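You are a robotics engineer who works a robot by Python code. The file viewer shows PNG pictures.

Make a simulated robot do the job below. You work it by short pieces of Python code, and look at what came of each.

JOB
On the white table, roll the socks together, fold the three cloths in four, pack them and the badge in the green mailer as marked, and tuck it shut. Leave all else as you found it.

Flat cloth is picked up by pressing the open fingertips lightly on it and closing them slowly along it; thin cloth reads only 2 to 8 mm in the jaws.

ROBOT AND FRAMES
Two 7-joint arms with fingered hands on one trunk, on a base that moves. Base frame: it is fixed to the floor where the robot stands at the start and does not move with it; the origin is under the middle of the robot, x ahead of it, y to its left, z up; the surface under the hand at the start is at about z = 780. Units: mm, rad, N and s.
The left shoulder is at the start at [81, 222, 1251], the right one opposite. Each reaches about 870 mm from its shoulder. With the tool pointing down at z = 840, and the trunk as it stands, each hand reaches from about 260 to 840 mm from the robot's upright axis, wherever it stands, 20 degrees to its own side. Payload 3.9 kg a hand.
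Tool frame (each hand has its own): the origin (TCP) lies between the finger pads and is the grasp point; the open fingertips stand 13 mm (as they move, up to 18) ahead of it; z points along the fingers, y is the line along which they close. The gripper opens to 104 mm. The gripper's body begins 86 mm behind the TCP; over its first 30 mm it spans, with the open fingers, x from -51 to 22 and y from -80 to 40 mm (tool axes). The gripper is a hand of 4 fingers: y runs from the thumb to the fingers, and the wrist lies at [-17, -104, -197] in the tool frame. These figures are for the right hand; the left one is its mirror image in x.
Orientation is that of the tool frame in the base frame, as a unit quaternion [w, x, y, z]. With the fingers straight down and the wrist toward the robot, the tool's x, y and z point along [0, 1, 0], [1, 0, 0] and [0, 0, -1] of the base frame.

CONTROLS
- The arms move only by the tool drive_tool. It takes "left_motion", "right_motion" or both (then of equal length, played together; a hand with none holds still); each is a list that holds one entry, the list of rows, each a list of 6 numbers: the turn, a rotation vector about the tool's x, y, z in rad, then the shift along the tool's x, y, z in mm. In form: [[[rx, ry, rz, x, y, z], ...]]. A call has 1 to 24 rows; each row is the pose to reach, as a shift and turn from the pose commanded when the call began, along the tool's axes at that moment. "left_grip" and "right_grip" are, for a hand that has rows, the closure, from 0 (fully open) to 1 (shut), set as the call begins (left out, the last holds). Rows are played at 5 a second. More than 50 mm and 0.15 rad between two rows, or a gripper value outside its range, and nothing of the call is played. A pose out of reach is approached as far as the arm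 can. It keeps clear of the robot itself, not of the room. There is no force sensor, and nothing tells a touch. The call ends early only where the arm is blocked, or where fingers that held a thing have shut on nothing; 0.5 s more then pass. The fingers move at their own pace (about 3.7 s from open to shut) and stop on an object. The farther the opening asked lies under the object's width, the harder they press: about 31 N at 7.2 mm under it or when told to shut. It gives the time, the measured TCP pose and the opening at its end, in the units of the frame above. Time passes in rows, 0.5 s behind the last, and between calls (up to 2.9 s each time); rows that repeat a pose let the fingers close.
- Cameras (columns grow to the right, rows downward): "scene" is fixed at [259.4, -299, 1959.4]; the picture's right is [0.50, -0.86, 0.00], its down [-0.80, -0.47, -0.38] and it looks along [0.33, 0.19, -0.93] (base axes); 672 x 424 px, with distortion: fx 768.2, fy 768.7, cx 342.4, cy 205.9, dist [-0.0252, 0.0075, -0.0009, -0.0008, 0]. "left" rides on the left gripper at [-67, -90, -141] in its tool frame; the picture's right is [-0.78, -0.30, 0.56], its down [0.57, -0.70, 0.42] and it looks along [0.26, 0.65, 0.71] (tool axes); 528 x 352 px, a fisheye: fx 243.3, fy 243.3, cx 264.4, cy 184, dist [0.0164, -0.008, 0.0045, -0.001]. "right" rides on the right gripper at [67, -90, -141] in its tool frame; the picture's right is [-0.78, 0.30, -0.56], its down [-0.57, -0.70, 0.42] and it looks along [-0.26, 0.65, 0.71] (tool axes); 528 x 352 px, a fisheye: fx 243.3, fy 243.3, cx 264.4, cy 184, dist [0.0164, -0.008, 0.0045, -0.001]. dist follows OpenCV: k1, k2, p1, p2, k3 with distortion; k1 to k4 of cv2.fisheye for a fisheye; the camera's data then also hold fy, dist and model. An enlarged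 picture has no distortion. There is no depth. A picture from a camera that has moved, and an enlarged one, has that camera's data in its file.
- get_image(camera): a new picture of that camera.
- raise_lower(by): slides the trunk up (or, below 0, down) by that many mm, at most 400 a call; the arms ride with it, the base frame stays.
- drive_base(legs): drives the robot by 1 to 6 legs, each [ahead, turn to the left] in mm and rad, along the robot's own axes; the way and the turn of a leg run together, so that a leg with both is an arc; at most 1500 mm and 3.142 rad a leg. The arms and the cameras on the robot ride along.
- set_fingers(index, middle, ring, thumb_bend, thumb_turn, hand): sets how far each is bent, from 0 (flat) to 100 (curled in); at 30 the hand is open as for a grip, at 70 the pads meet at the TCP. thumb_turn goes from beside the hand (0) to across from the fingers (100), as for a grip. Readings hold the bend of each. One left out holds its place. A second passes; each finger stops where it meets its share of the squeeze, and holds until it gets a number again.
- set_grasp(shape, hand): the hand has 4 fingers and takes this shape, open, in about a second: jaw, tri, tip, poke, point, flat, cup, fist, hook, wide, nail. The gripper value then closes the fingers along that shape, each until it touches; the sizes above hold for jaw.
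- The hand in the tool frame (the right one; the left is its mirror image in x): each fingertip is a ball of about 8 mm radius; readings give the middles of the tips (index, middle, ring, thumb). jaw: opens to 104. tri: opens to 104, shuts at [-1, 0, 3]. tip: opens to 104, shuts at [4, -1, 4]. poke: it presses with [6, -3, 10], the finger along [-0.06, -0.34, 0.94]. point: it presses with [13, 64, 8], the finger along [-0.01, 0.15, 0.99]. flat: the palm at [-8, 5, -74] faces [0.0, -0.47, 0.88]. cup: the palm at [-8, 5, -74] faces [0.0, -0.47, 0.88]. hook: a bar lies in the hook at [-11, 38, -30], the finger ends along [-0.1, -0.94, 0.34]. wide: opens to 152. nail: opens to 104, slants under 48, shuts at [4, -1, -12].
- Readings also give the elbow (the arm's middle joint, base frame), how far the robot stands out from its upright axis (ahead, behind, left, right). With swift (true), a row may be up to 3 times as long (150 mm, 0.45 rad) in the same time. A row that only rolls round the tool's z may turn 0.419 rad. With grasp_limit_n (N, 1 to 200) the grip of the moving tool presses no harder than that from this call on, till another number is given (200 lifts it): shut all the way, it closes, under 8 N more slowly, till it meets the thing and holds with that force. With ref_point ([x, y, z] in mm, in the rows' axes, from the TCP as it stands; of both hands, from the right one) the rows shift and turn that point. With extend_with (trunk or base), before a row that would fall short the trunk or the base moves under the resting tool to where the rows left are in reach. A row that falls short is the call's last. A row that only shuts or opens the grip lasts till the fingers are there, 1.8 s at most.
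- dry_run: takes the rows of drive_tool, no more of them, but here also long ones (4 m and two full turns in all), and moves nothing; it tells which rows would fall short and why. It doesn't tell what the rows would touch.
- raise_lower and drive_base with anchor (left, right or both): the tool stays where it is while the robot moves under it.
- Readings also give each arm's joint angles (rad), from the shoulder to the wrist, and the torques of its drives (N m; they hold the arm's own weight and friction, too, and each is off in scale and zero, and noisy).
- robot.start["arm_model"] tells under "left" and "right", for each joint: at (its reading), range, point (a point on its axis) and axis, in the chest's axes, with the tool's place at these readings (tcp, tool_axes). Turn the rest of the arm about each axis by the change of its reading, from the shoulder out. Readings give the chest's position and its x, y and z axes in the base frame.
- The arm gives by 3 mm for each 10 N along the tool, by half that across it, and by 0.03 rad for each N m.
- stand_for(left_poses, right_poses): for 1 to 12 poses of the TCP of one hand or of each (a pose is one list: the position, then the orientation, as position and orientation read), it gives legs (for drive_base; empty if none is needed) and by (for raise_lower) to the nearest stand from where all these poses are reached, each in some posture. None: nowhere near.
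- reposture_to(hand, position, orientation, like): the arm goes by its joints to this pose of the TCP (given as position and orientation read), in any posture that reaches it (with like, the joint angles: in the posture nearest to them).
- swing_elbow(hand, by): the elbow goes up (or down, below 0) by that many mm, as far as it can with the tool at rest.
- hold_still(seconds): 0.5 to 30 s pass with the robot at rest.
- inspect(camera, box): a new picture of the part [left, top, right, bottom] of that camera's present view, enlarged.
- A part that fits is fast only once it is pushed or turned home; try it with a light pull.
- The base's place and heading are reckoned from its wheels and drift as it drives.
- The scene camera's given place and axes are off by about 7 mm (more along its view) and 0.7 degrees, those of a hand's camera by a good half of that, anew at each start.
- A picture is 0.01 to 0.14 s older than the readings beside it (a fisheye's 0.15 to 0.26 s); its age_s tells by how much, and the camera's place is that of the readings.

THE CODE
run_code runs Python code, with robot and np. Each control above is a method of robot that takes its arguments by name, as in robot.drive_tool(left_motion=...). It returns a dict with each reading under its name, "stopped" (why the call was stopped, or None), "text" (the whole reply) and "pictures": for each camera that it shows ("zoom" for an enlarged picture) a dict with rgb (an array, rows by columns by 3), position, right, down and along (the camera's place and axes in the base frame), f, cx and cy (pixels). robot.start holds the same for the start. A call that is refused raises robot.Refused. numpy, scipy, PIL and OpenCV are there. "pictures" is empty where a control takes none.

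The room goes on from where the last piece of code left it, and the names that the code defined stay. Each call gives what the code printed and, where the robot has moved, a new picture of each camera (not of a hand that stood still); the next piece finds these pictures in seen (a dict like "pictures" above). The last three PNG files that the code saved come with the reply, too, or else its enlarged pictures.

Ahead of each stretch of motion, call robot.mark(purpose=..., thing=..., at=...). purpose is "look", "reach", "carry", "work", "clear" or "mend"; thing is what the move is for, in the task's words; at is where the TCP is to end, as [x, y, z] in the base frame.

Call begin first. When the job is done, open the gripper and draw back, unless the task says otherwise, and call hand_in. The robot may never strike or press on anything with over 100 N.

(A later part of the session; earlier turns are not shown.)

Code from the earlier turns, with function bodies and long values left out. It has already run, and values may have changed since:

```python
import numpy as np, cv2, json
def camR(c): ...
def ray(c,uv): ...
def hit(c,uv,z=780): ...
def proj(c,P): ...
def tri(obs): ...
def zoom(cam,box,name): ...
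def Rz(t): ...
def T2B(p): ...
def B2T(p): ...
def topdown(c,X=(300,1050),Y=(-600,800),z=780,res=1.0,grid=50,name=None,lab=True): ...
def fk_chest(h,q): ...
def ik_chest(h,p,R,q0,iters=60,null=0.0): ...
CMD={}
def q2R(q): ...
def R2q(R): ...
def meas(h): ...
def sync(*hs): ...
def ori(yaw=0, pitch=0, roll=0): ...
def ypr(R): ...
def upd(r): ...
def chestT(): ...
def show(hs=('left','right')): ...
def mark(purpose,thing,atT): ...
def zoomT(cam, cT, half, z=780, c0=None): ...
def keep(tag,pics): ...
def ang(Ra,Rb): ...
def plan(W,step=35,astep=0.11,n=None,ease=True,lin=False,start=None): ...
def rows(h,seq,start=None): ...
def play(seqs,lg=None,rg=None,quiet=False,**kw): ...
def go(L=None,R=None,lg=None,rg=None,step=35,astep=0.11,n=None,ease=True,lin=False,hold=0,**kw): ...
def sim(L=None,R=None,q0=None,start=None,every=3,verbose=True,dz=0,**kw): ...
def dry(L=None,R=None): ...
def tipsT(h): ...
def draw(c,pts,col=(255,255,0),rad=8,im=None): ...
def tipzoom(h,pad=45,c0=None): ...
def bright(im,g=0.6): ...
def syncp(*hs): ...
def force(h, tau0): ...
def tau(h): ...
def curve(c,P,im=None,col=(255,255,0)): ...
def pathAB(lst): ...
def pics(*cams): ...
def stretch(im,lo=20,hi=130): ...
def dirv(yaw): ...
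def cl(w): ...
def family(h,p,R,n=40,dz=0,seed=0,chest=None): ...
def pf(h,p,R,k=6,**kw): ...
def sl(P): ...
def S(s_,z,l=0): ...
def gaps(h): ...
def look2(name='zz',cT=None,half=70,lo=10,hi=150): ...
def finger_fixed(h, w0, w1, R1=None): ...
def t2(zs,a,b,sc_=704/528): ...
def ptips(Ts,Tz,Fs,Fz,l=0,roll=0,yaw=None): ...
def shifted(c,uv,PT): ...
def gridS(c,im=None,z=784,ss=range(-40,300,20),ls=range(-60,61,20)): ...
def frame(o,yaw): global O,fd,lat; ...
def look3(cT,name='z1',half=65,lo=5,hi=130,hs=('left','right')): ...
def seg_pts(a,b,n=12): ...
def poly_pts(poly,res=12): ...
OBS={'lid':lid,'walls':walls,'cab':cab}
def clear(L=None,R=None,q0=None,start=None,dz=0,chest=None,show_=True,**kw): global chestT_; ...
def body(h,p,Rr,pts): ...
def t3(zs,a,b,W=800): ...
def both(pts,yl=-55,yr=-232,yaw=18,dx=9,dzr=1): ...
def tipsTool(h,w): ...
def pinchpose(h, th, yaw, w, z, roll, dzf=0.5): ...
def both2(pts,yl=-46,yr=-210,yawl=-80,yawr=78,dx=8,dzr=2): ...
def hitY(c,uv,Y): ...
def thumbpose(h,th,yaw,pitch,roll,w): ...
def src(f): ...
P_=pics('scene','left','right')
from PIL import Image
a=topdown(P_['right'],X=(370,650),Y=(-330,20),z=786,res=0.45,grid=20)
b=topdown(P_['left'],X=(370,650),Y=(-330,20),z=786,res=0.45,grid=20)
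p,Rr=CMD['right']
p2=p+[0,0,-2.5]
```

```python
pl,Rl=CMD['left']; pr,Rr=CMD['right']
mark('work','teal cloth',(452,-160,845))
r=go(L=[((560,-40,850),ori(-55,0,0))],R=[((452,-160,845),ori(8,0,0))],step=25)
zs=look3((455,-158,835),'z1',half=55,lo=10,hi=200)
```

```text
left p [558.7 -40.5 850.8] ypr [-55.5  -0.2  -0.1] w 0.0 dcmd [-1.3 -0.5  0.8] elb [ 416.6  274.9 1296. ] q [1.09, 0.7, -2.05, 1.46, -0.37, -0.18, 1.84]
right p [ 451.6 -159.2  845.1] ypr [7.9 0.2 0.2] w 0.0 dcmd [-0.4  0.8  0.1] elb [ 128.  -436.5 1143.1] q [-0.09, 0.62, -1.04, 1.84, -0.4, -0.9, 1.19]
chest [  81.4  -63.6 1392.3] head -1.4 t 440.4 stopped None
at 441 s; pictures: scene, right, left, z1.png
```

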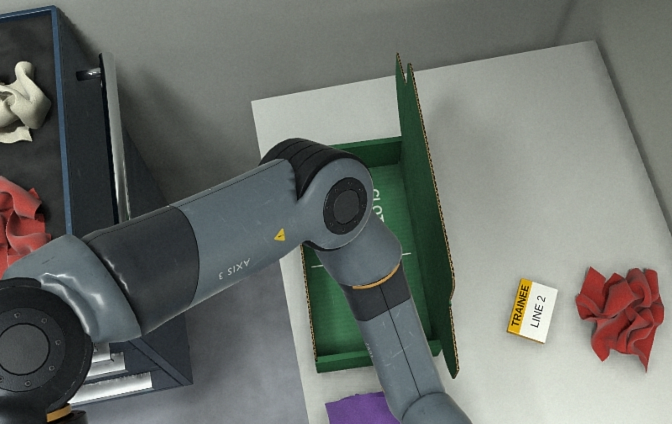

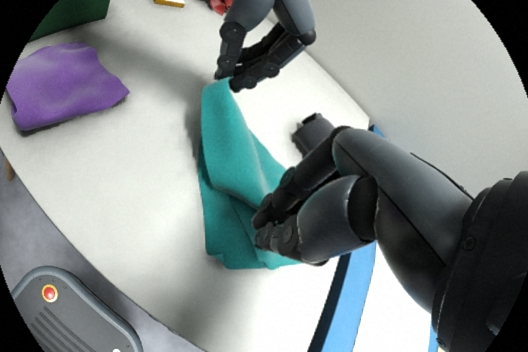

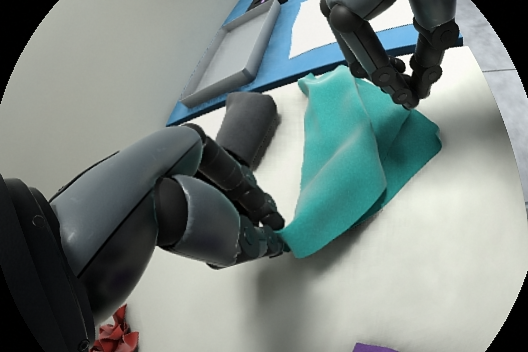

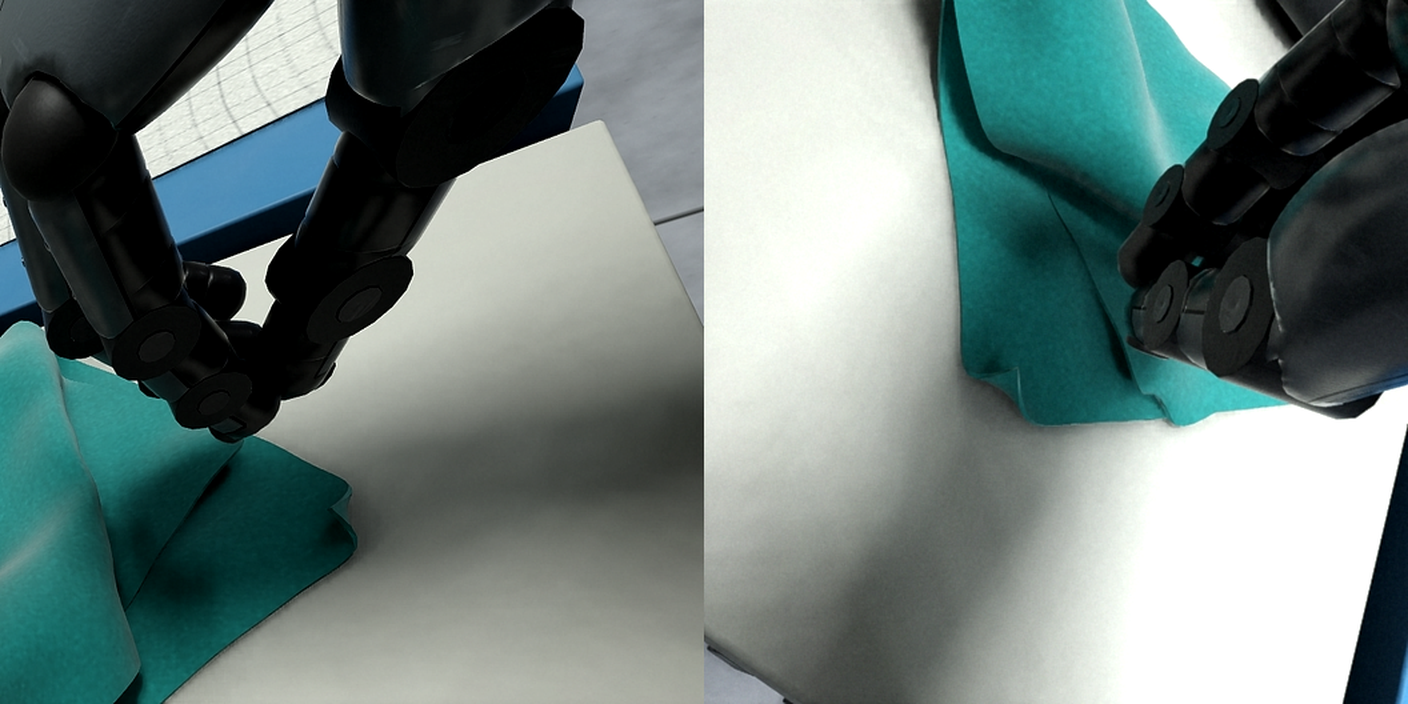

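```python
P_=pics('left','right')
zr=zoomT('right',(470,-150),90,z=785,c0=P_['right']); zl=zoomT('left',(470,-150),90,z=785,c0=P_['left'])
a=topdown(zr,X=(390,580),Y=(-260,-30),z=785,res=0.3,grid=20)
b=topdown(zl,X=(390,580),Y=(-260,-30),z=783,res=0.3,grid=20)
Image.fromarray(np.hstack([bright(a),bright(b)])).save('td.png')
Image.fromarray(np.hstack([stretch(zl['rgb'],10,200),stretch(zr['rgb'],10,220)])).resize((1600,800),Image.LANCZOS).save('pair.png'); zs=[zl,zr]
print(zl['rgb'].shape,zr['rgb'].shape)
```

```text
(528, 528, 3) (528, 528, 3)
at 442 s; pictures: td.png, pair.png
```

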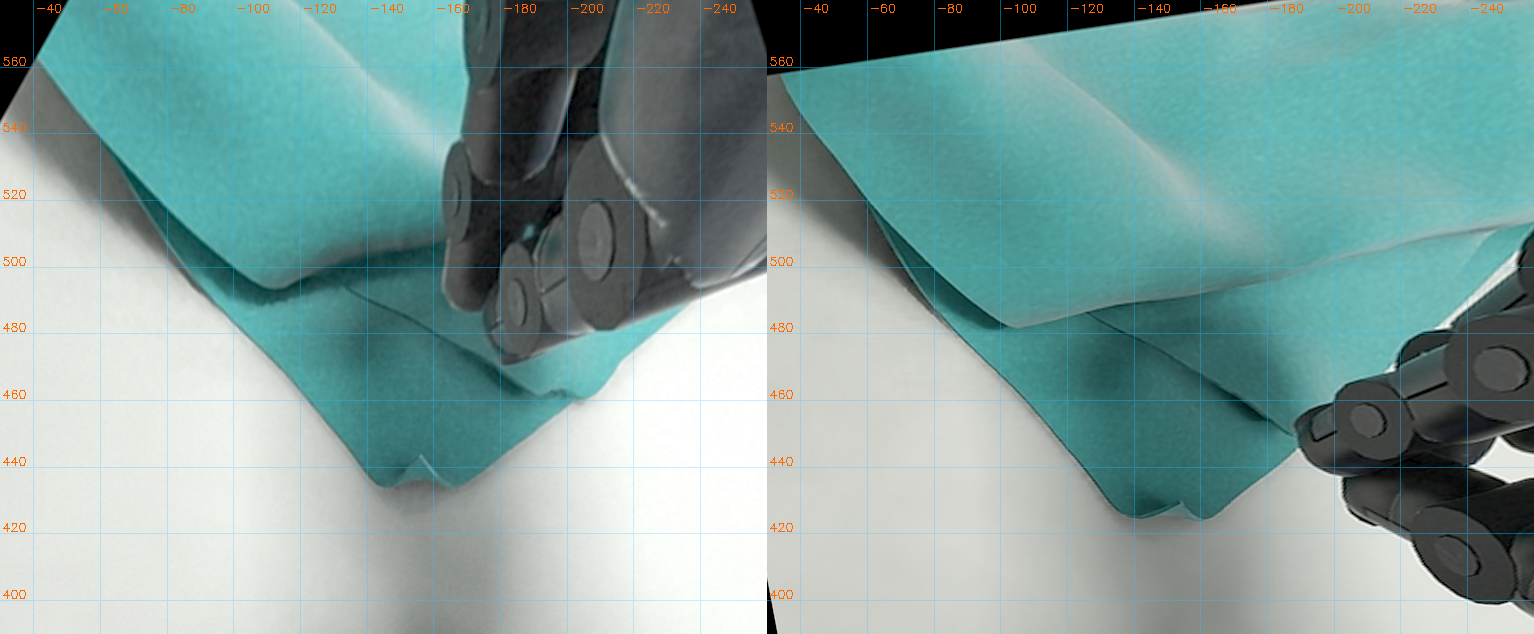

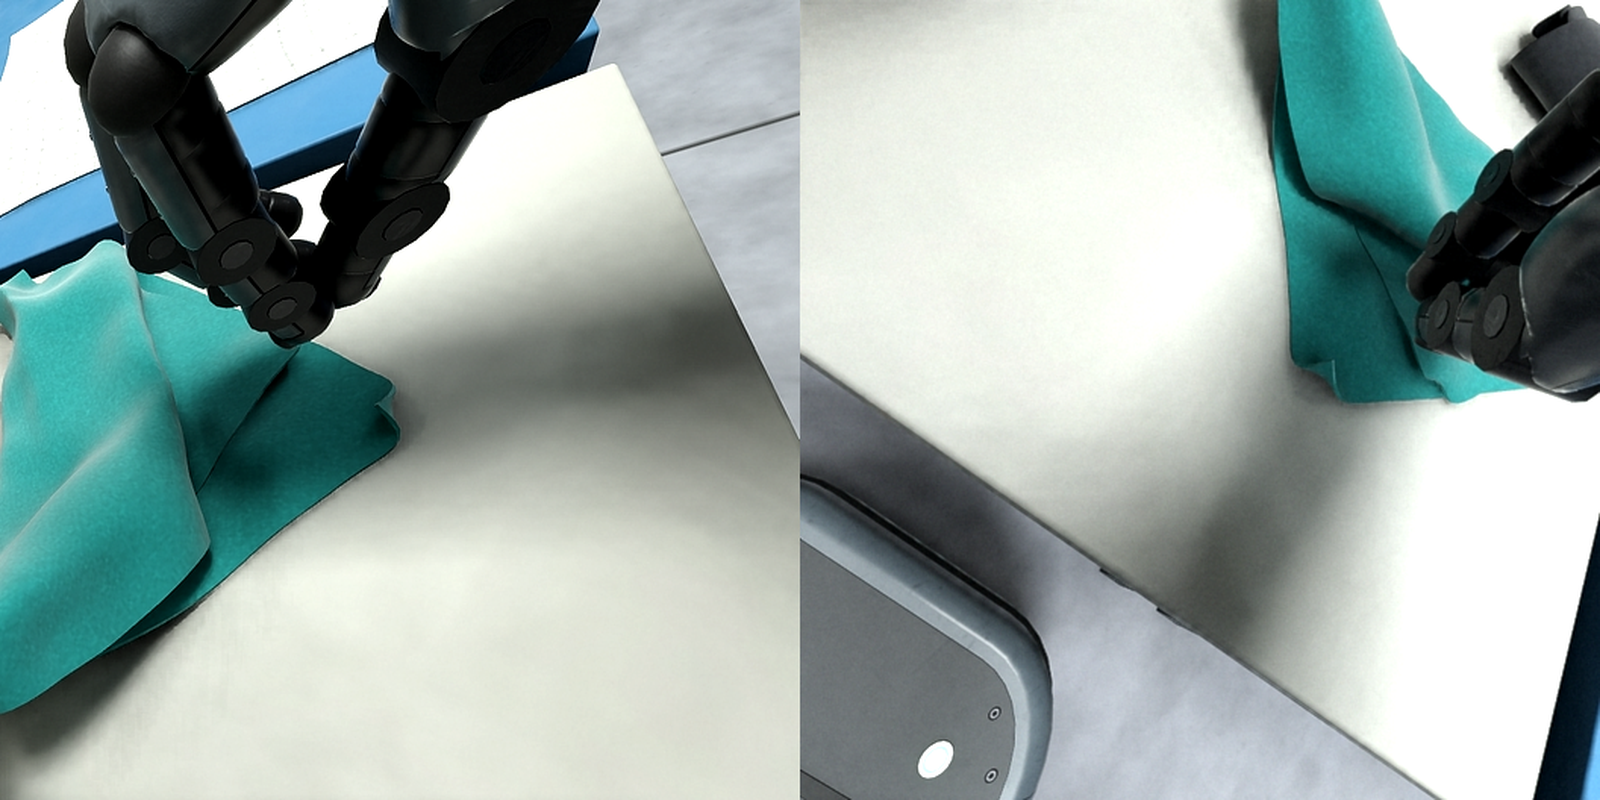

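```python
p,Rr=pinchpose('right',(443,-159),43,32,789.3,-7,dzf=0.3)
print(p,ypr(Rr)); print((tipsTool('right',32)@Rr.T+p).round(1))
mark('mend','teal cloth corner',p)
r=go(R=[(p+[0,0,28],Rr),(p,Rr)],rg=cl(32),step=18,astep=0.09)
print(tipsT('right').round(1))
zs=look3((460,-142,790),'z1',half=45,lo=10,hi=200)
```

```text
[ 460.5 -142.1  793.2] [43.   1.8 -7. ]
[[ 472.1 -119.8  789.6]
 [ 486.2 -134.5  791.2]
 [ 498.9 -149.8  797.5]
 [ 443.  -159.   789.3]]
right p [ 459.8 -141.4  794.7] ypr [42.9  1.6 -7.1] w 30.4 dcmd [-0.7  0.8  1.5] elb [ 188.5 -450.9 1155.8] q [0.13, 0.69, -1.24, 1.62, -0.31, -0.51, 0.84]
chest [  80.7  -63.5 1392.9] head -1.4 t 444.6 stopped None
[[ 470.8 -119.7  789.8]
 [ 485.2 -133.5  792.8]
 [ 498.7 -148.7  799.9]
 [ 442.6 -159.2  790.5]]
at 445 s; pictures: scene, right, z1.png
```

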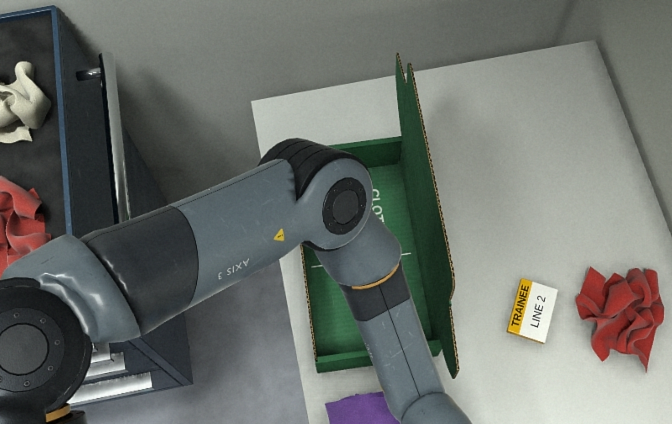

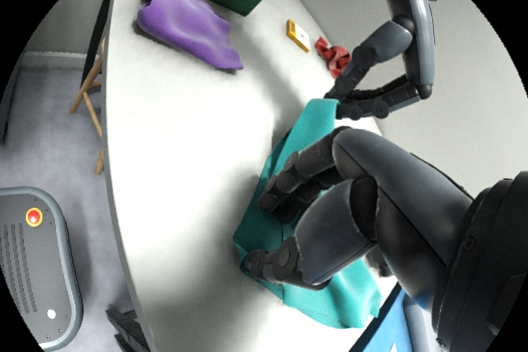

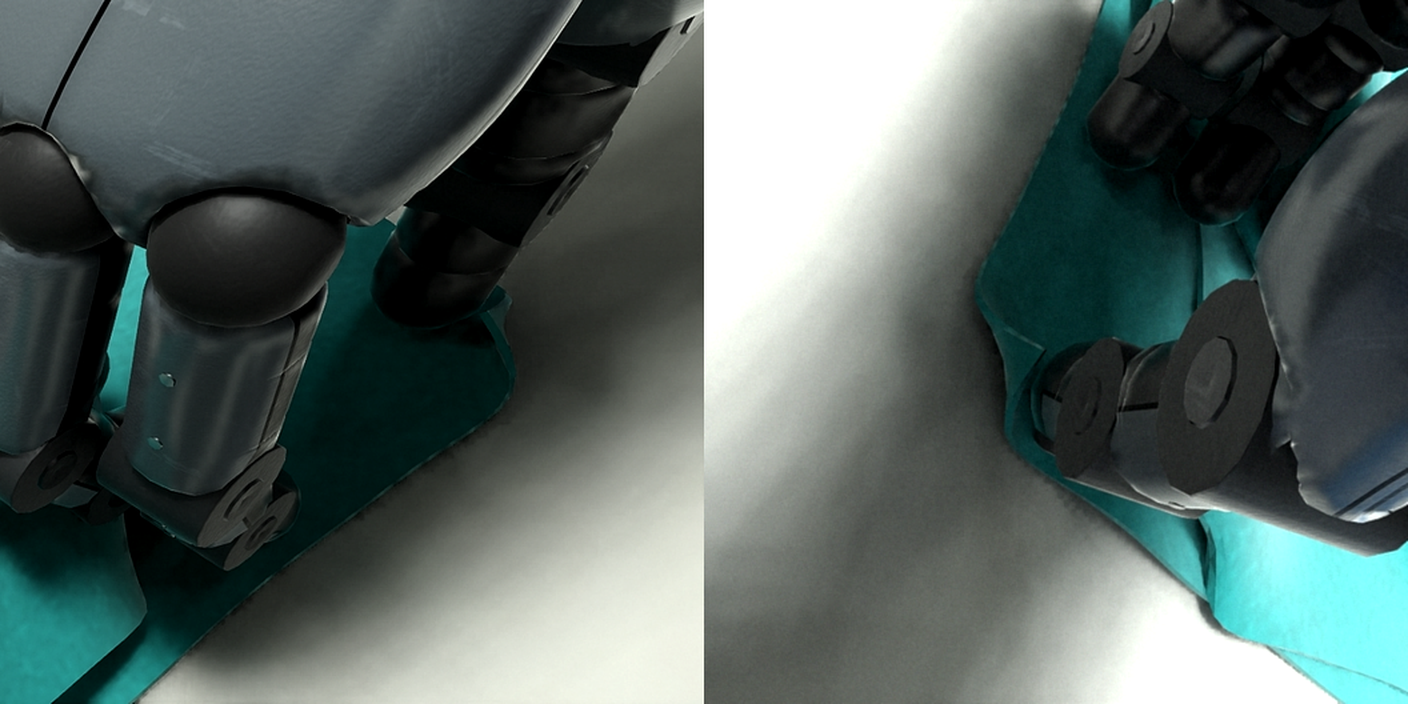

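```python
p,Rr=CMD['right']; pl,Rl=CMD['left']
p2=p+[0,0,-1.5]
pl2=pl+np.array([-12,-11,-14])
mark('mend','teal cloth corner',p2)
r=go(L=[(pl2,Rl)],R=[(p2,Rr)],n=2,ease=False)
r=go(R=[(p2,Rr)],n=1,hold=5,rg=1.0,grasp_limit_n=10)
print(tipsT('right').round(1),gaps('right'))
zs=look3((460,-142,795),'z1',half=45,lo=10,hi=200)
```

```text
left p [546.1 -51.9 836.7] ypr [-55.4  -0.2  -0.1] w 0.0 dcmd [-1.9 -0.9  0.7] elb [ 413.5  266.9 1282. ] q [1.05, 0.66, -2.05, 1.43, -0.37, -0.21, 1.83]
right p [ 459.9 -141.2  794.5] ypr [43.   1.6 -7.2] w 31.0 dcmd [-0.6  0.9  2.8] elb [ 189.9 -451.  1156.1] q [0.13, 0.69, -1.24, 1.62, -0.3, -0.51, 0.84]
chest [  80.4  -63.6 1392.8] head -1.4 t 445.5 stopped None
right p [ 460.  -140.4  794.4] ypr [43.   1.9 -7. ] w 0.0 dcmd [-0.5  1.8  2.7] elb [ 189.3 -450.2 1155. ] q [0.13, 0.69, -1.24, 1.62, -0.31, -0.51, 0.84]
chest [  80.5  -63.3 1392.7] head -1.4 t 448.2 stopped None
[[ 457.6 -133.7  790.2]
 [ 469.2 -146.6  791.9]
 [ 479.4 -161.1  797.7]
 [ 453.5 -149.6  791.3]] [ 0.5 -0.1 13. ]
at 448 s; pictures: scene, right, left, z1.png
```

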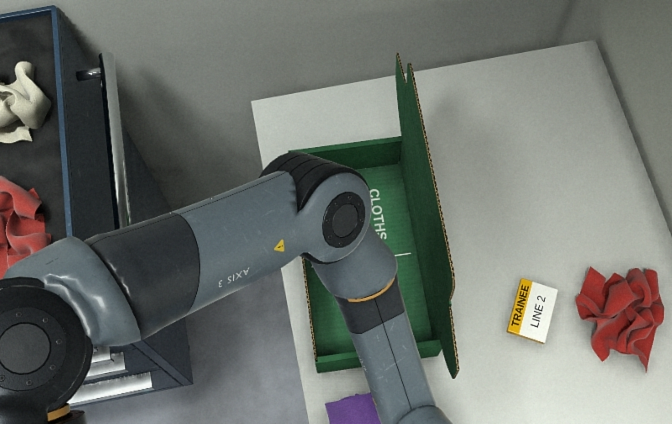

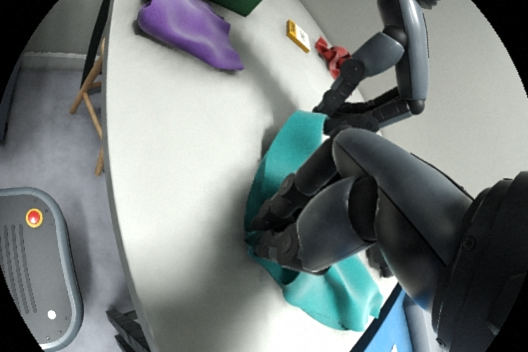

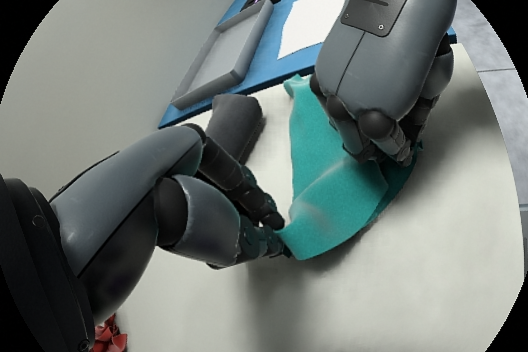

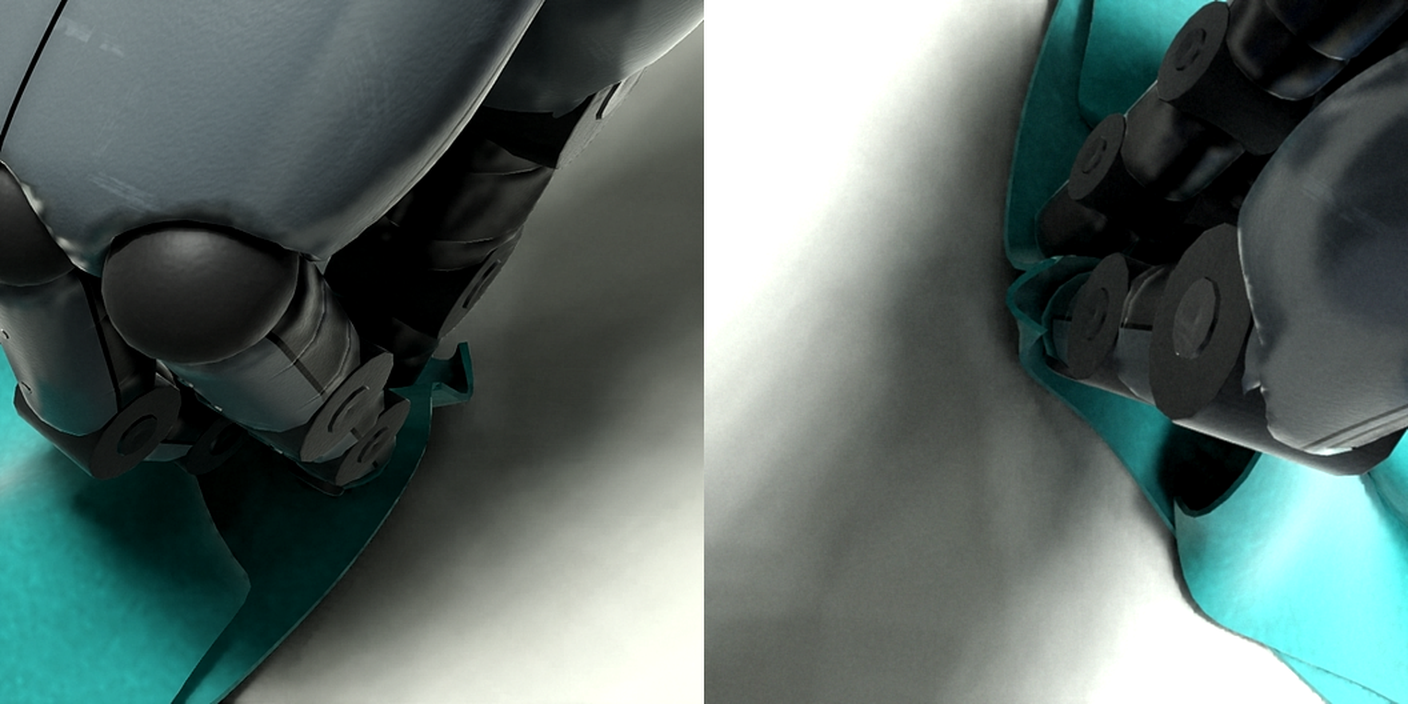

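```python
Lw=[((553,-50,880),ori(-62,0,0)),((572,-48,970),ori(-73,0,0)),((585,-48,1050),ori(-80,0,0))]
Rw=[((484,-157,862),ori(52,0,-3)),((548,-181,968),ori(67,0,0)),((594,-190,1052),ori(78,0,0))]
print(clear(Lw,Rw))
dry(Lw,Rw)
```

```text
left n 10 ikerr 0.1 margin 0.41 (3, 9) {'lid': (42, 'fore1', 1), 'walls': (172, 'wrist', 0), 'cab': (379, 'elbow', 0)} q [1.62, 0.92, -2.16, 1.7, -0.38, 0.3, 1.79] elb [ 429.5  287.4 1454. ]
right n 10 ikerr 0.2 margin 0.49 (3, 7) {'lid': (250, 'fing', 2), 'walls': (296, 'fing', 0), 'cab': (530, 'cam', 0)} q [1.47, 1.17, -1.8, 1.93, 2.02, -0.47, -0.71] elb [ 368.1 -488.6 1444.1]
arms (36, 'fing', 'fing', 6)
{'left': array([ 1.6,  0.9, -2.2,  1.7, -0.4,  0.3,  1.8]), 'right': array([ 1.5,  1.2, -1.8,  1.9,  2. , -0.5, -0.7])}
every row is in reach
left fingertips at the last pose, as now bent (base frame): [[340.0, -470.0, 1047.0], [357.0, -478.0, 1045.0], [372.0, -487.0, 1051.0], [355.0, -464.0, 1047.0]]
right fingertips at the last pose, as now bent (base frame): [[250.0, -563.0, 1048.0], [259.0, -578.0, 1048.0], [265.0, -595.0, 1052.0], [242.0, -577.0, 1049.0]]
at 448 s; pictures: scene
```

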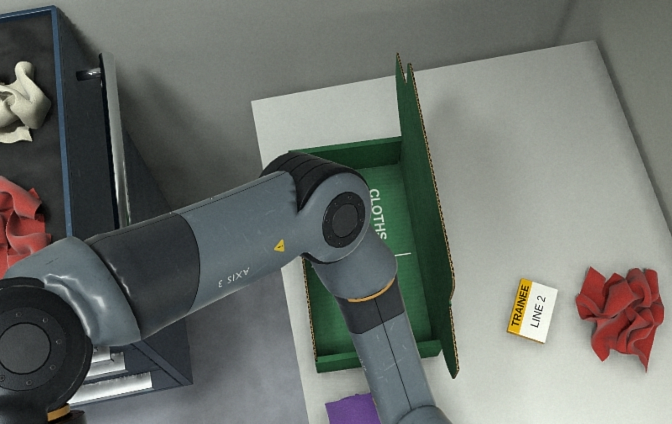

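```python
mark('work','teal cloth',(585,-48,1050))
r=go(L=Lw,R=Rw,step=32)
P_=pics('left','right')
Image.fromarray(np.hstack([cv2.resize(P_[k]['rgb'],None,fx=1.5,fy=1.5,interpolation=cv2.INTER_CUBIC) for k in ('left','right')])).save('pair.png')
```

```text
left p [ 583.5  -48.3 1051.2] ypr [-80.2   0.1  -0.2] w 0.0 dcmd [-1.5 -0.3  1.2] elb [ 429.3  290.5 1452. ] q [1.61, 0.93, -2.14, 1.7, -0.42, 0.31, 1.83]
right p [ 592.8 -189.7 1052.4] ypr [77.9  0.2  0.1] w 0.0 dcmd [-1.2  0.3  0.4] elb [ 364.2 -494.2 1436.1] q [1.42, 1.18, -1.75, 1.95, 1.97, -0.49, -0.67]
chest [  81.3  -63.5 1392.8] head -1.4 t 450.9 stopped None
at 451 s; pictures: scene, right, left, pair.png
```

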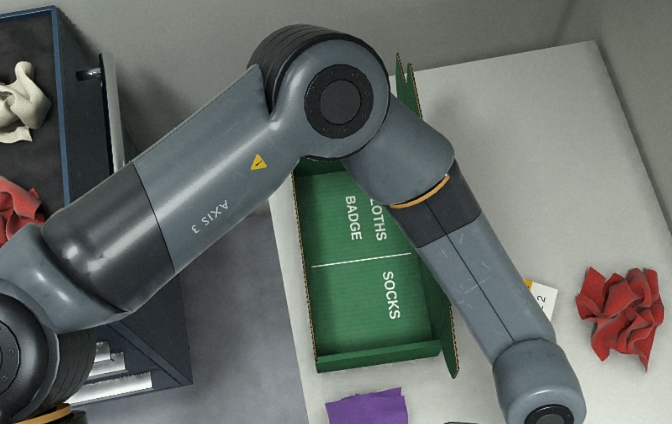

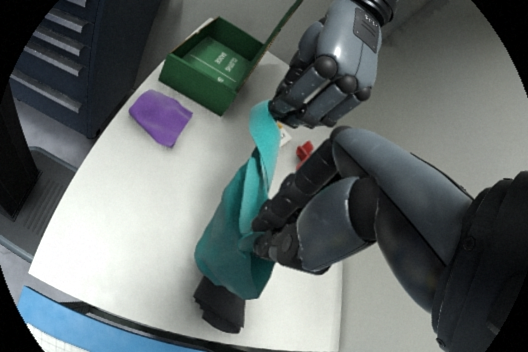

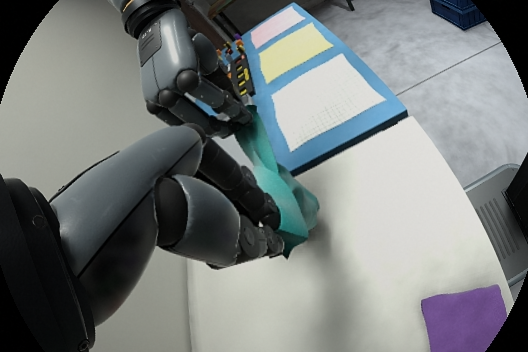

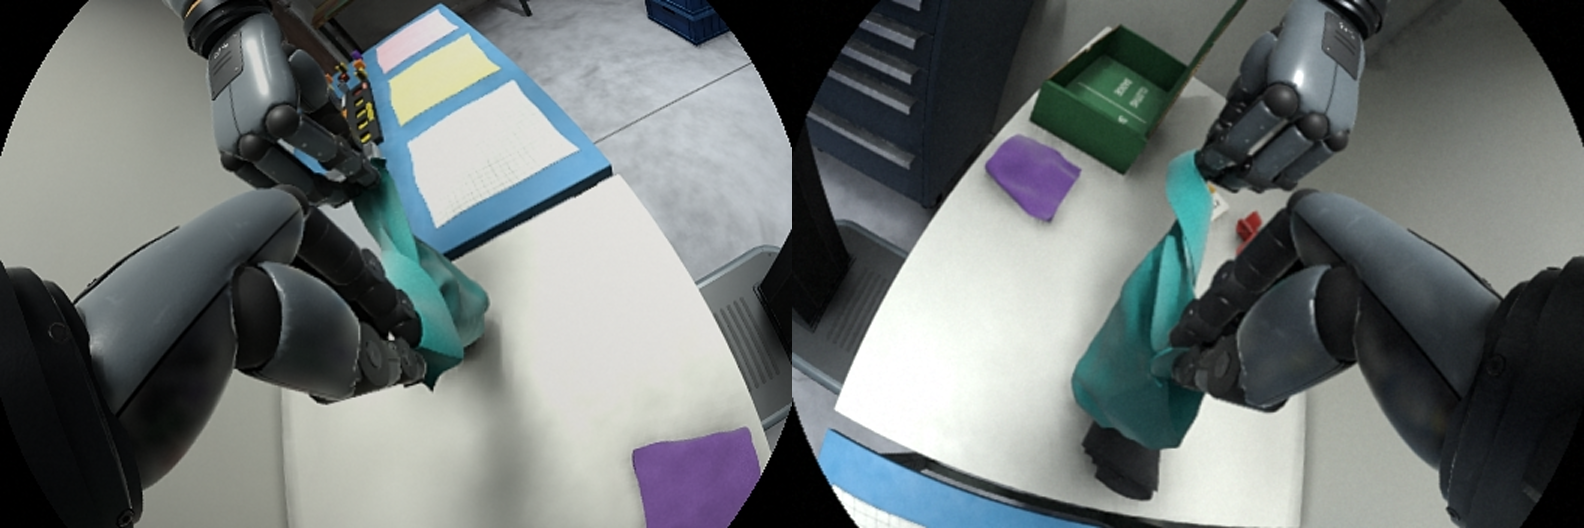

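```python
zl=robot.inspect(camera='left',box=[205,95,365,265])['pictures']['zoom']
zr=robot.inspect(camera='right',box=[140,90,350,315])['pictures']['zoom']
print(zl['rgb'].shape,zr['rgb'].shape)
zs=[zl,zr]
Image.fromarray(np.hstack([stretch(zl['rgb'],10,200),stretch(zr['rgb'],10,200)])).resize((1600,800),Image.LANCZOS).save('pair.png')
```

```text
(528, 528, 3) (528, 528, 3)
at 454 s; pictures: pair.png
```

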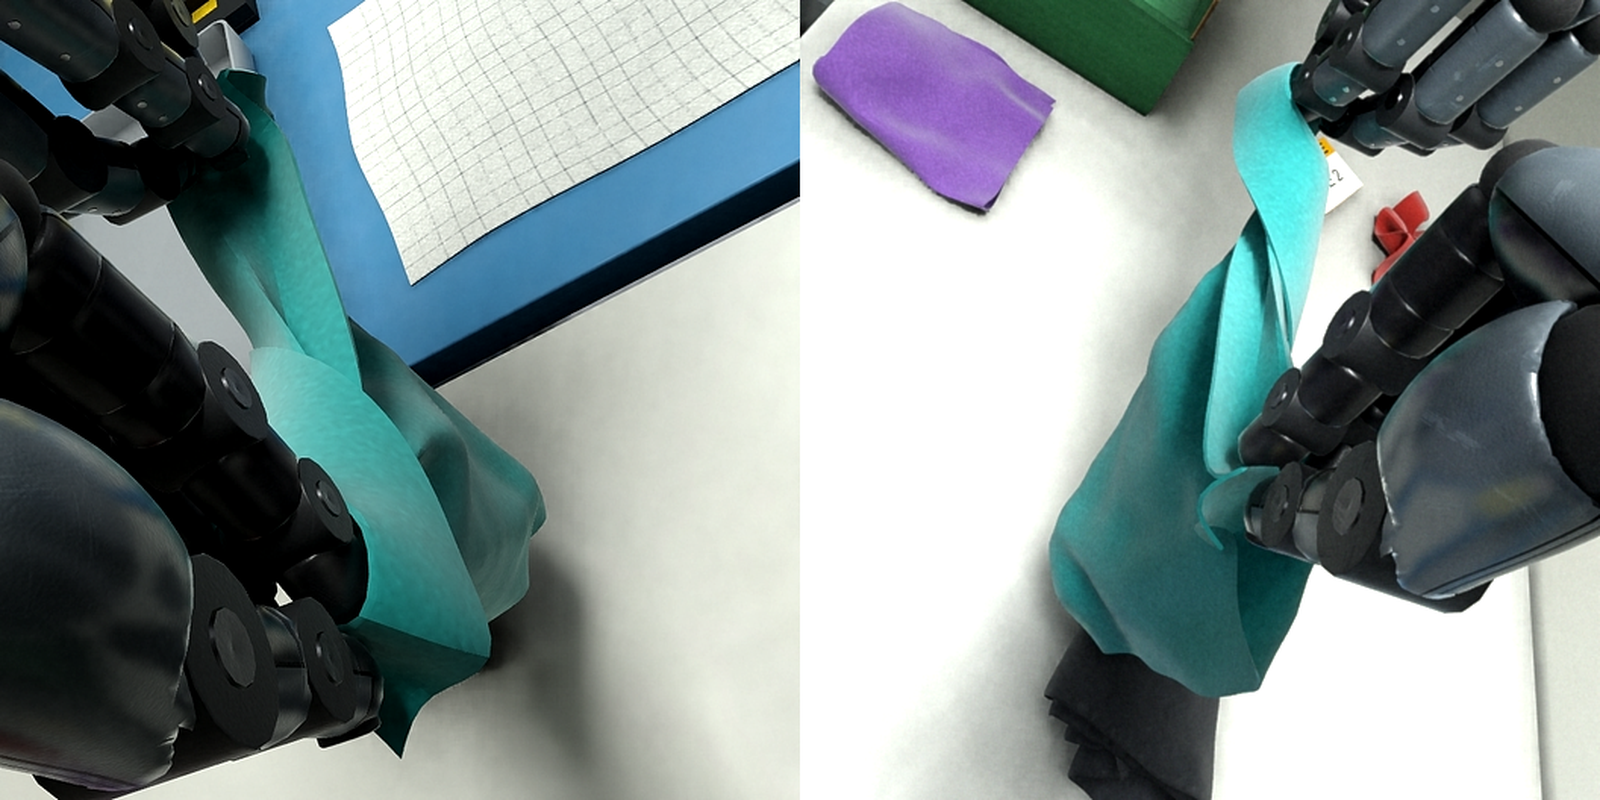

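```python
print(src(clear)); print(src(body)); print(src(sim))
for k,v in OBS.items(): print(k, np.array(v).shape, np.array(v).min(0).round(), np.array(v).max(0).round())
```

```text
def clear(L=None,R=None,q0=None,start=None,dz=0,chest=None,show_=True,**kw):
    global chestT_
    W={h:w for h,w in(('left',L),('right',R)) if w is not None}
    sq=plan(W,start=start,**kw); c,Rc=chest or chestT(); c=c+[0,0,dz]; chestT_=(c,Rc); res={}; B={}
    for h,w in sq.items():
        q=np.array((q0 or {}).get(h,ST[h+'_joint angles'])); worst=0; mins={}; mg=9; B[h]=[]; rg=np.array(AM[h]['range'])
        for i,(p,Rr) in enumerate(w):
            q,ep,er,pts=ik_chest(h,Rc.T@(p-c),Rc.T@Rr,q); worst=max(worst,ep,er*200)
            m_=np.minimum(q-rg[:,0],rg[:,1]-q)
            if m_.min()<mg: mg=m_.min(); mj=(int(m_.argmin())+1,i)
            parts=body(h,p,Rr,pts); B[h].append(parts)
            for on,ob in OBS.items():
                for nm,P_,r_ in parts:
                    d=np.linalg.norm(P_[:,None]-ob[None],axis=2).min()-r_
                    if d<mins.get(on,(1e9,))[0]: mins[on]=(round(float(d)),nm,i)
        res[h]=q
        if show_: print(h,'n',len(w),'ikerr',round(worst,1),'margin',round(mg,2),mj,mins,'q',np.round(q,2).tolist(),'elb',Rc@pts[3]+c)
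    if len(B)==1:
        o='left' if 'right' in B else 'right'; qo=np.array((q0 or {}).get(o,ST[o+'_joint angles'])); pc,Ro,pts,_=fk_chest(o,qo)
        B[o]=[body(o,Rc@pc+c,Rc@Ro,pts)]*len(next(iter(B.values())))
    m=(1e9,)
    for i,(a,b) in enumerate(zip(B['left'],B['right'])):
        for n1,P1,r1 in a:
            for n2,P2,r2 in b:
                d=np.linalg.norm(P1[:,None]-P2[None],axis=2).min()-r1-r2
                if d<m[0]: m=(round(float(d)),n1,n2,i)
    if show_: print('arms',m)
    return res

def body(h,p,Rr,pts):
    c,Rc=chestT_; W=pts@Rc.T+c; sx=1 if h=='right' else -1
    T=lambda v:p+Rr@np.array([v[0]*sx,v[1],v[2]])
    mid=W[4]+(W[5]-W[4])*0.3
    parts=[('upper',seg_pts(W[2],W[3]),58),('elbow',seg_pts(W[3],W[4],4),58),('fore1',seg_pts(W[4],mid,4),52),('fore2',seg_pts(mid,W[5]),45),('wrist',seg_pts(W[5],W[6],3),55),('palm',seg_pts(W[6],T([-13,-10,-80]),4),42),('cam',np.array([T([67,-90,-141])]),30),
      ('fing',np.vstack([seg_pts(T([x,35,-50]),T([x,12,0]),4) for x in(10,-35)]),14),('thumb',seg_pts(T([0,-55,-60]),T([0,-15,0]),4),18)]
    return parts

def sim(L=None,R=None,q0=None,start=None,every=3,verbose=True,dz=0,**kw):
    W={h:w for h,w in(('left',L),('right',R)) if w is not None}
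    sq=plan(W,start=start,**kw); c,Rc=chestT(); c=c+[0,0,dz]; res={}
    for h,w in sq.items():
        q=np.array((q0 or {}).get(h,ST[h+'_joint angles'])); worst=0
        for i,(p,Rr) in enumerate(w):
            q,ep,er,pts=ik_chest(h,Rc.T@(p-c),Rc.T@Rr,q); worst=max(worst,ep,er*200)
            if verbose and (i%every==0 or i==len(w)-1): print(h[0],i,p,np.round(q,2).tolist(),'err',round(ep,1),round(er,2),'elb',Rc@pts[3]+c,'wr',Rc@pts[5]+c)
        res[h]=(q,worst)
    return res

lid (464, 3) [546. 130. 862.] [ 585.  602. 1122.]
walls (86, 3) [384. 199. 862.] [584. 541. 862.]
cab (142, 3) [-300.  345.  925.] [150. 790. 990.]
at 454 s; pictures: none, as the robot has not moved
```

```python
def epi(zs,ptsR,zr=(780,1060),name='epi',W=800,src_=1):
    s=W/528
    im=np.array(Image.fromarray(np.hstack([stretch(z['rgb'],10,200) for z in zs])).resize((2*W,W),Image.LANCZOS))
    cols=[(255,0,0),(255,255,0),(255,0,255),(0,0,255),(255,128,0),(255,255,255)]
    for k,pt in enumerate(ptsR):
        uv=(np.array(pt,float)-[W*src_,0])/s
        cv2.circle(im,tuple(int(v) for v in pt),5,cols[k%6],1)
        for z in np.arange(780,1061,20):
            X=hit(zs[src_],uv,z); u=proj(zs[1-src_],X)*s+[W*(1-src_),0]
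            if np.all(np.abs(u)<3000):
                cv2.circle(im,(int(u[0]),int(u[1])),2,cols[k%6],-1)
                if z%40==20: cv2.putText(im,str(int(z)),(int(u[0])+3,int(u[1])),cv2.FONT_HERSHEY_SIMPLEX,0.35,cols[k%6],1)
    Image.fromarray(im).save(name+'.png')
epi(zs,[(1258,692),(1100,652),(1050,545),(1140,657),(1250,212)])
Lw=[((600,-45,1055),ori(25,0,0))]
Rw=[((549,-175,1062),ori(65,28,0))]
clear(Lw,Rw); dry(Lw,Rw)
```

```text
left n 18 ikerr 0.1 margin 0.03 (3, 8) {'lid': (136, 'fing', 17), 'walls': (271, 'fing', 17), 'cab': (457, 'upper', 0)} q [2.1, 0.39, -2.39, 2.04, 1.09, -0.9, 2.68] elb [ 434.9  110.4 1545. ]
right n 18 ikerr 0.2 margin 0.37 (4, 17) {'lid': (283, 'fing', 17), 'walls': (401, 'fing', 17), 'cab': (671, 'fing', 17)} q [0.74, 1.4, -1.17, 2.15, 2.38, -0.2, -1.21] elb [ 266.7 -555.4 1367.5]
arms (32, 'cam', 'palm', 17)
every row is in reach
left fingertips at the last pose, as now bent (base frame): [[365.0, -488.0, 1052.0], [370.0, -470.0, 1050.0], [374.0, -452.0, 1056.0], [356.0, -475.0, 1052.0]]
right fingertips at the last pose, as now bent (base frame): [[234.0, -519.0, 1059.0], [240.0, -536.0, 1060.0], [240.0, -554.0, 1062.0], [225.0, -531.0, 1054.0]]
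at 454 s; pictures: scene, epi.png
```

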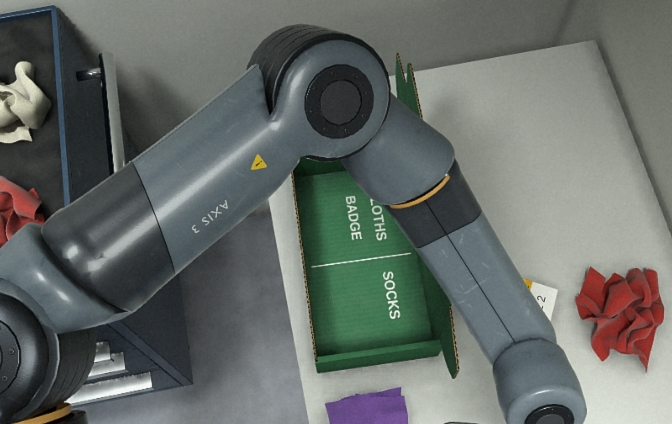

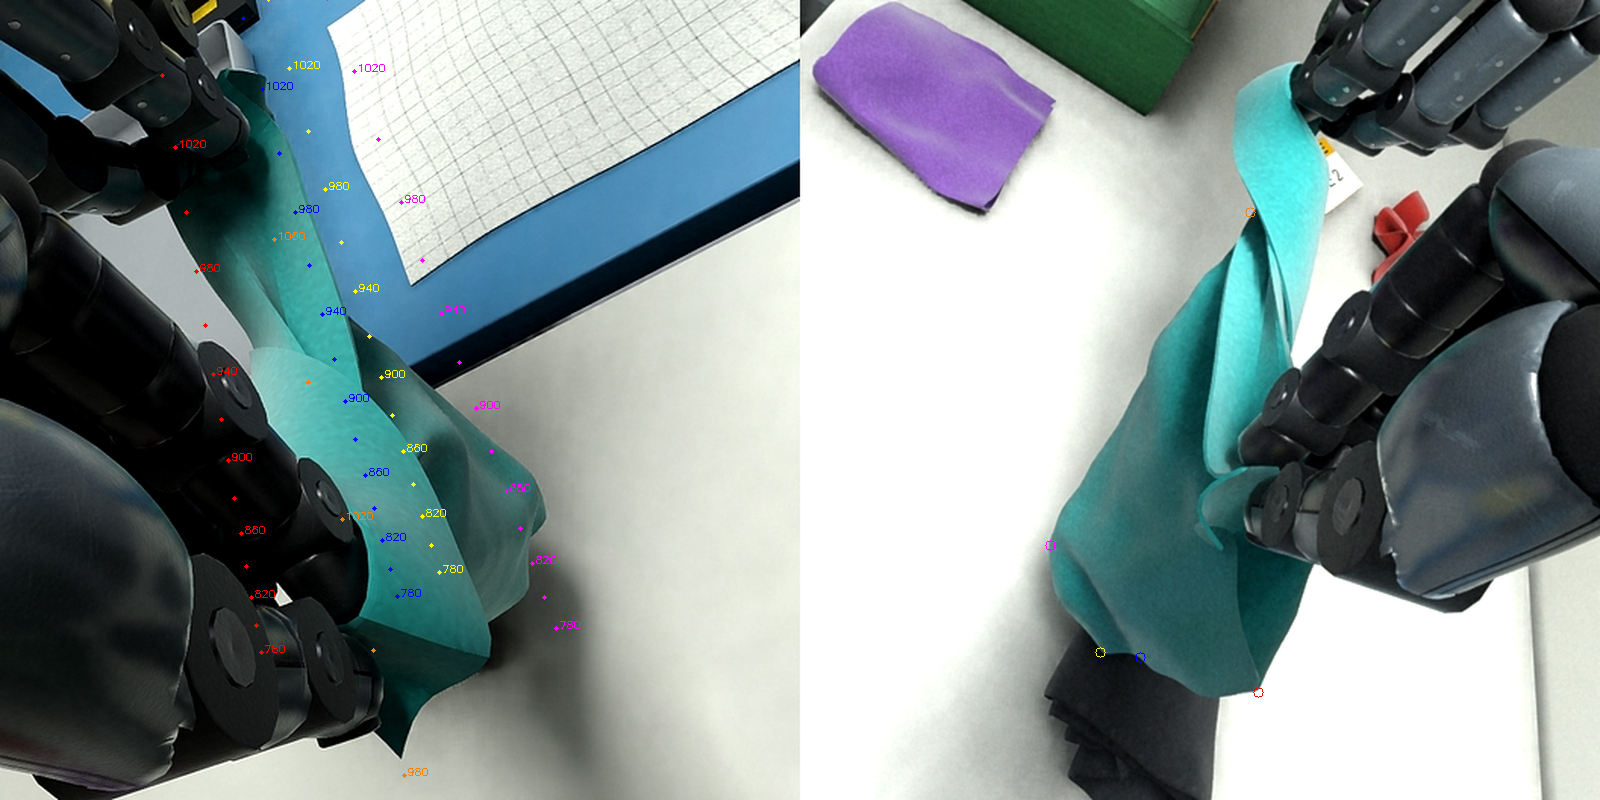

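```python
Lw=[((600,-45,1046),ori(22,0,0))]
Rw=[((549,-174,1060),ori(65,26,0))]
mark('mend','teal cloth',Lw[0][0])
r=go(L=Lw,R=Rw,astep=0.125)
def pairview(cT=None,half=110,name='pair',lo=10,hi=200):
    P=pics('left','right'); out=[]
    for h in ('left','right'):
        pts=np.array([[cT[0]+a*half*0.6,cT[1]+b*half,cT[2]+c*half] for a in(-1,1) for b in(-1,1) for c in(-1,1)])
        uv=proj(P[h],T2B(pts)); l,t=np.clip(uv.min(0),[0,0],[508,332]); r_,b=np.clip(uv.max(0),[20,20],[528,352])
        out.append(robot.inspect(camera=h,box=[int(l),int(t),int(max(r_,l+20)),int(max(b,t+20))])['pictures']['zoom'])
    Image.fromarray(np.hstack([stretch(z['rgb'],lo,hi) for z in out])).resize((1600,800),Image.LANCZOS).save(name+'.png'); return out
zs=pairview((572,-110,930),100)
```

```text
left p [ 598.8  -45.9 1046.5] ypr [21.5 -0.1 -0.1] w 0.0 dcmd [-1.2 -0.9  0.5] elb [ 458.   202.3 1465. ] q [1.74, 0.64, -2.1, 2.04, 0.86, -1.21, 2.44]
right p [ 548.7 -174.1 1059.7] ypr [65.2 26.2 -0.1] w 0.0 dcmd [-0.3 -0.1 -0.3] elb [ 274.2 -553.4 1375.9] q [0.82, 1.41, -1.27, 2.17, 2.26, -0.16, -1.07]
chest [  81.2  -63.4 1391. ] head -1.4 t 457.7 stopped None
at 458 s; pictures: scene, right, left, pair.png
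```

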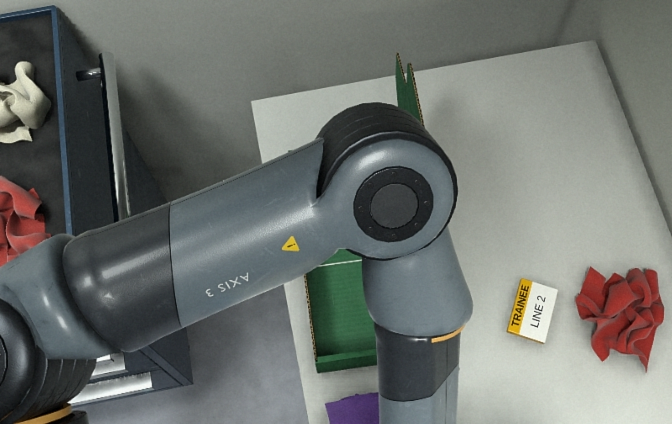

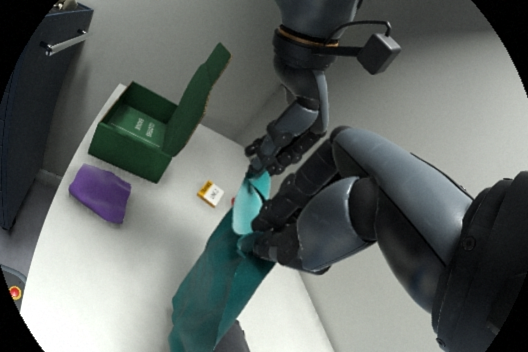

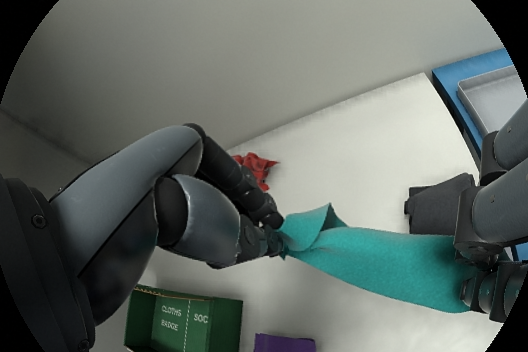

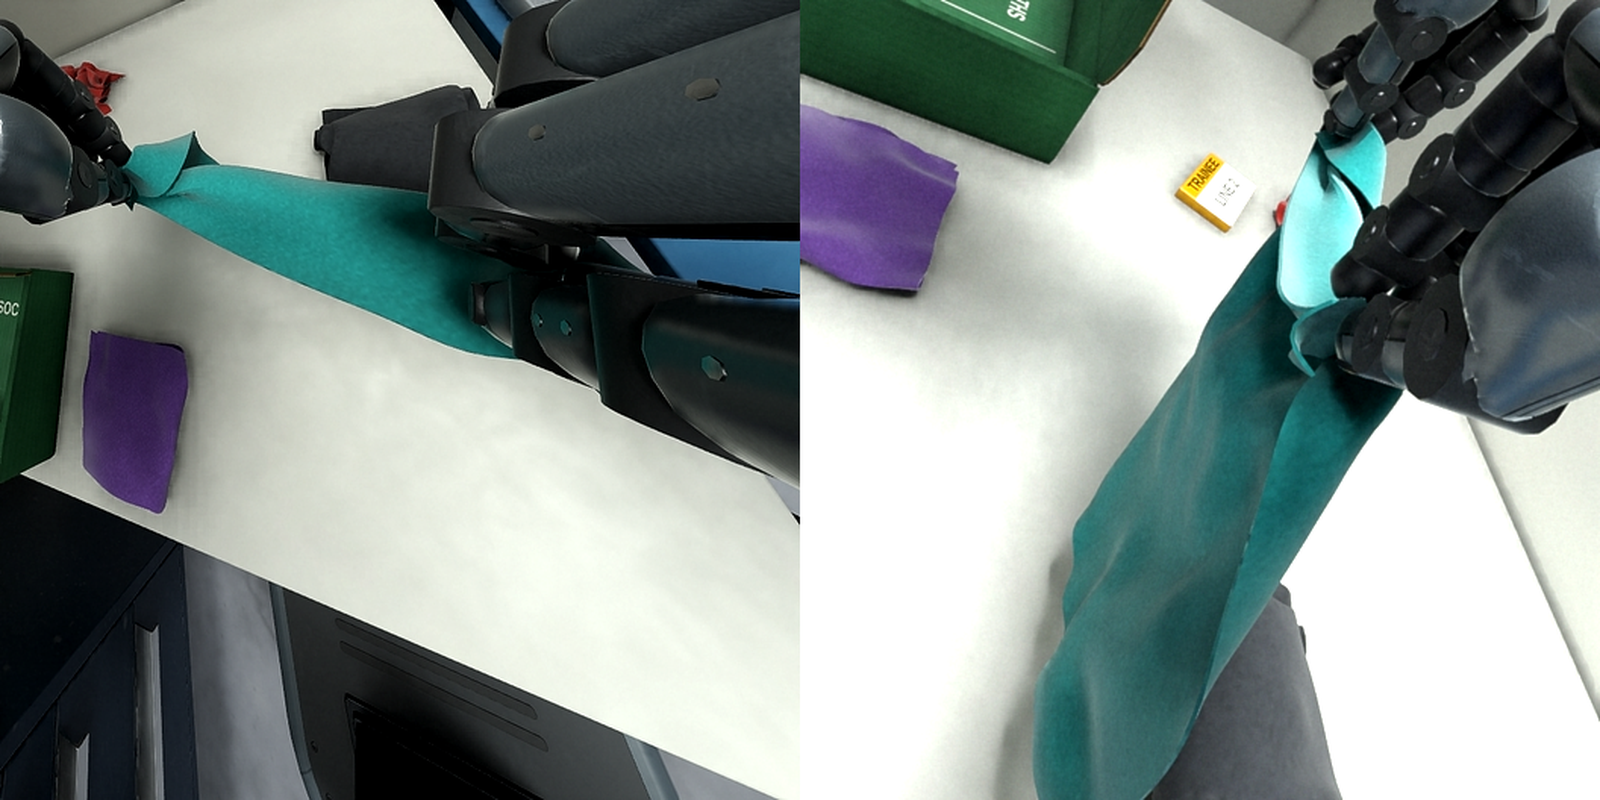

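```python
zr=robot.inspect(camera='right',box=[150,200,300,352])['pictures']['zoom']
zl=robot.inspect(camera='left',box=[255,175,385,305])['pictures']['zoom']
zs=[zl,zr]
Image.fromarray(np.hstack([stretch(zl['rgb'],10,200),stretch(zr['rgb'],20,160)])).resize((1600,800),Image.LANCZOS).save('pair.png')
for h in ('left','right'): print(h,B2T(np.array(zs[0 if h=='left' else 1]['position'])))
```

```text
left [ 539.4 -140.9 1187.8]
right [ 427.4 -275.5 1146.4]
at 462 s; pictures: pair.png
```

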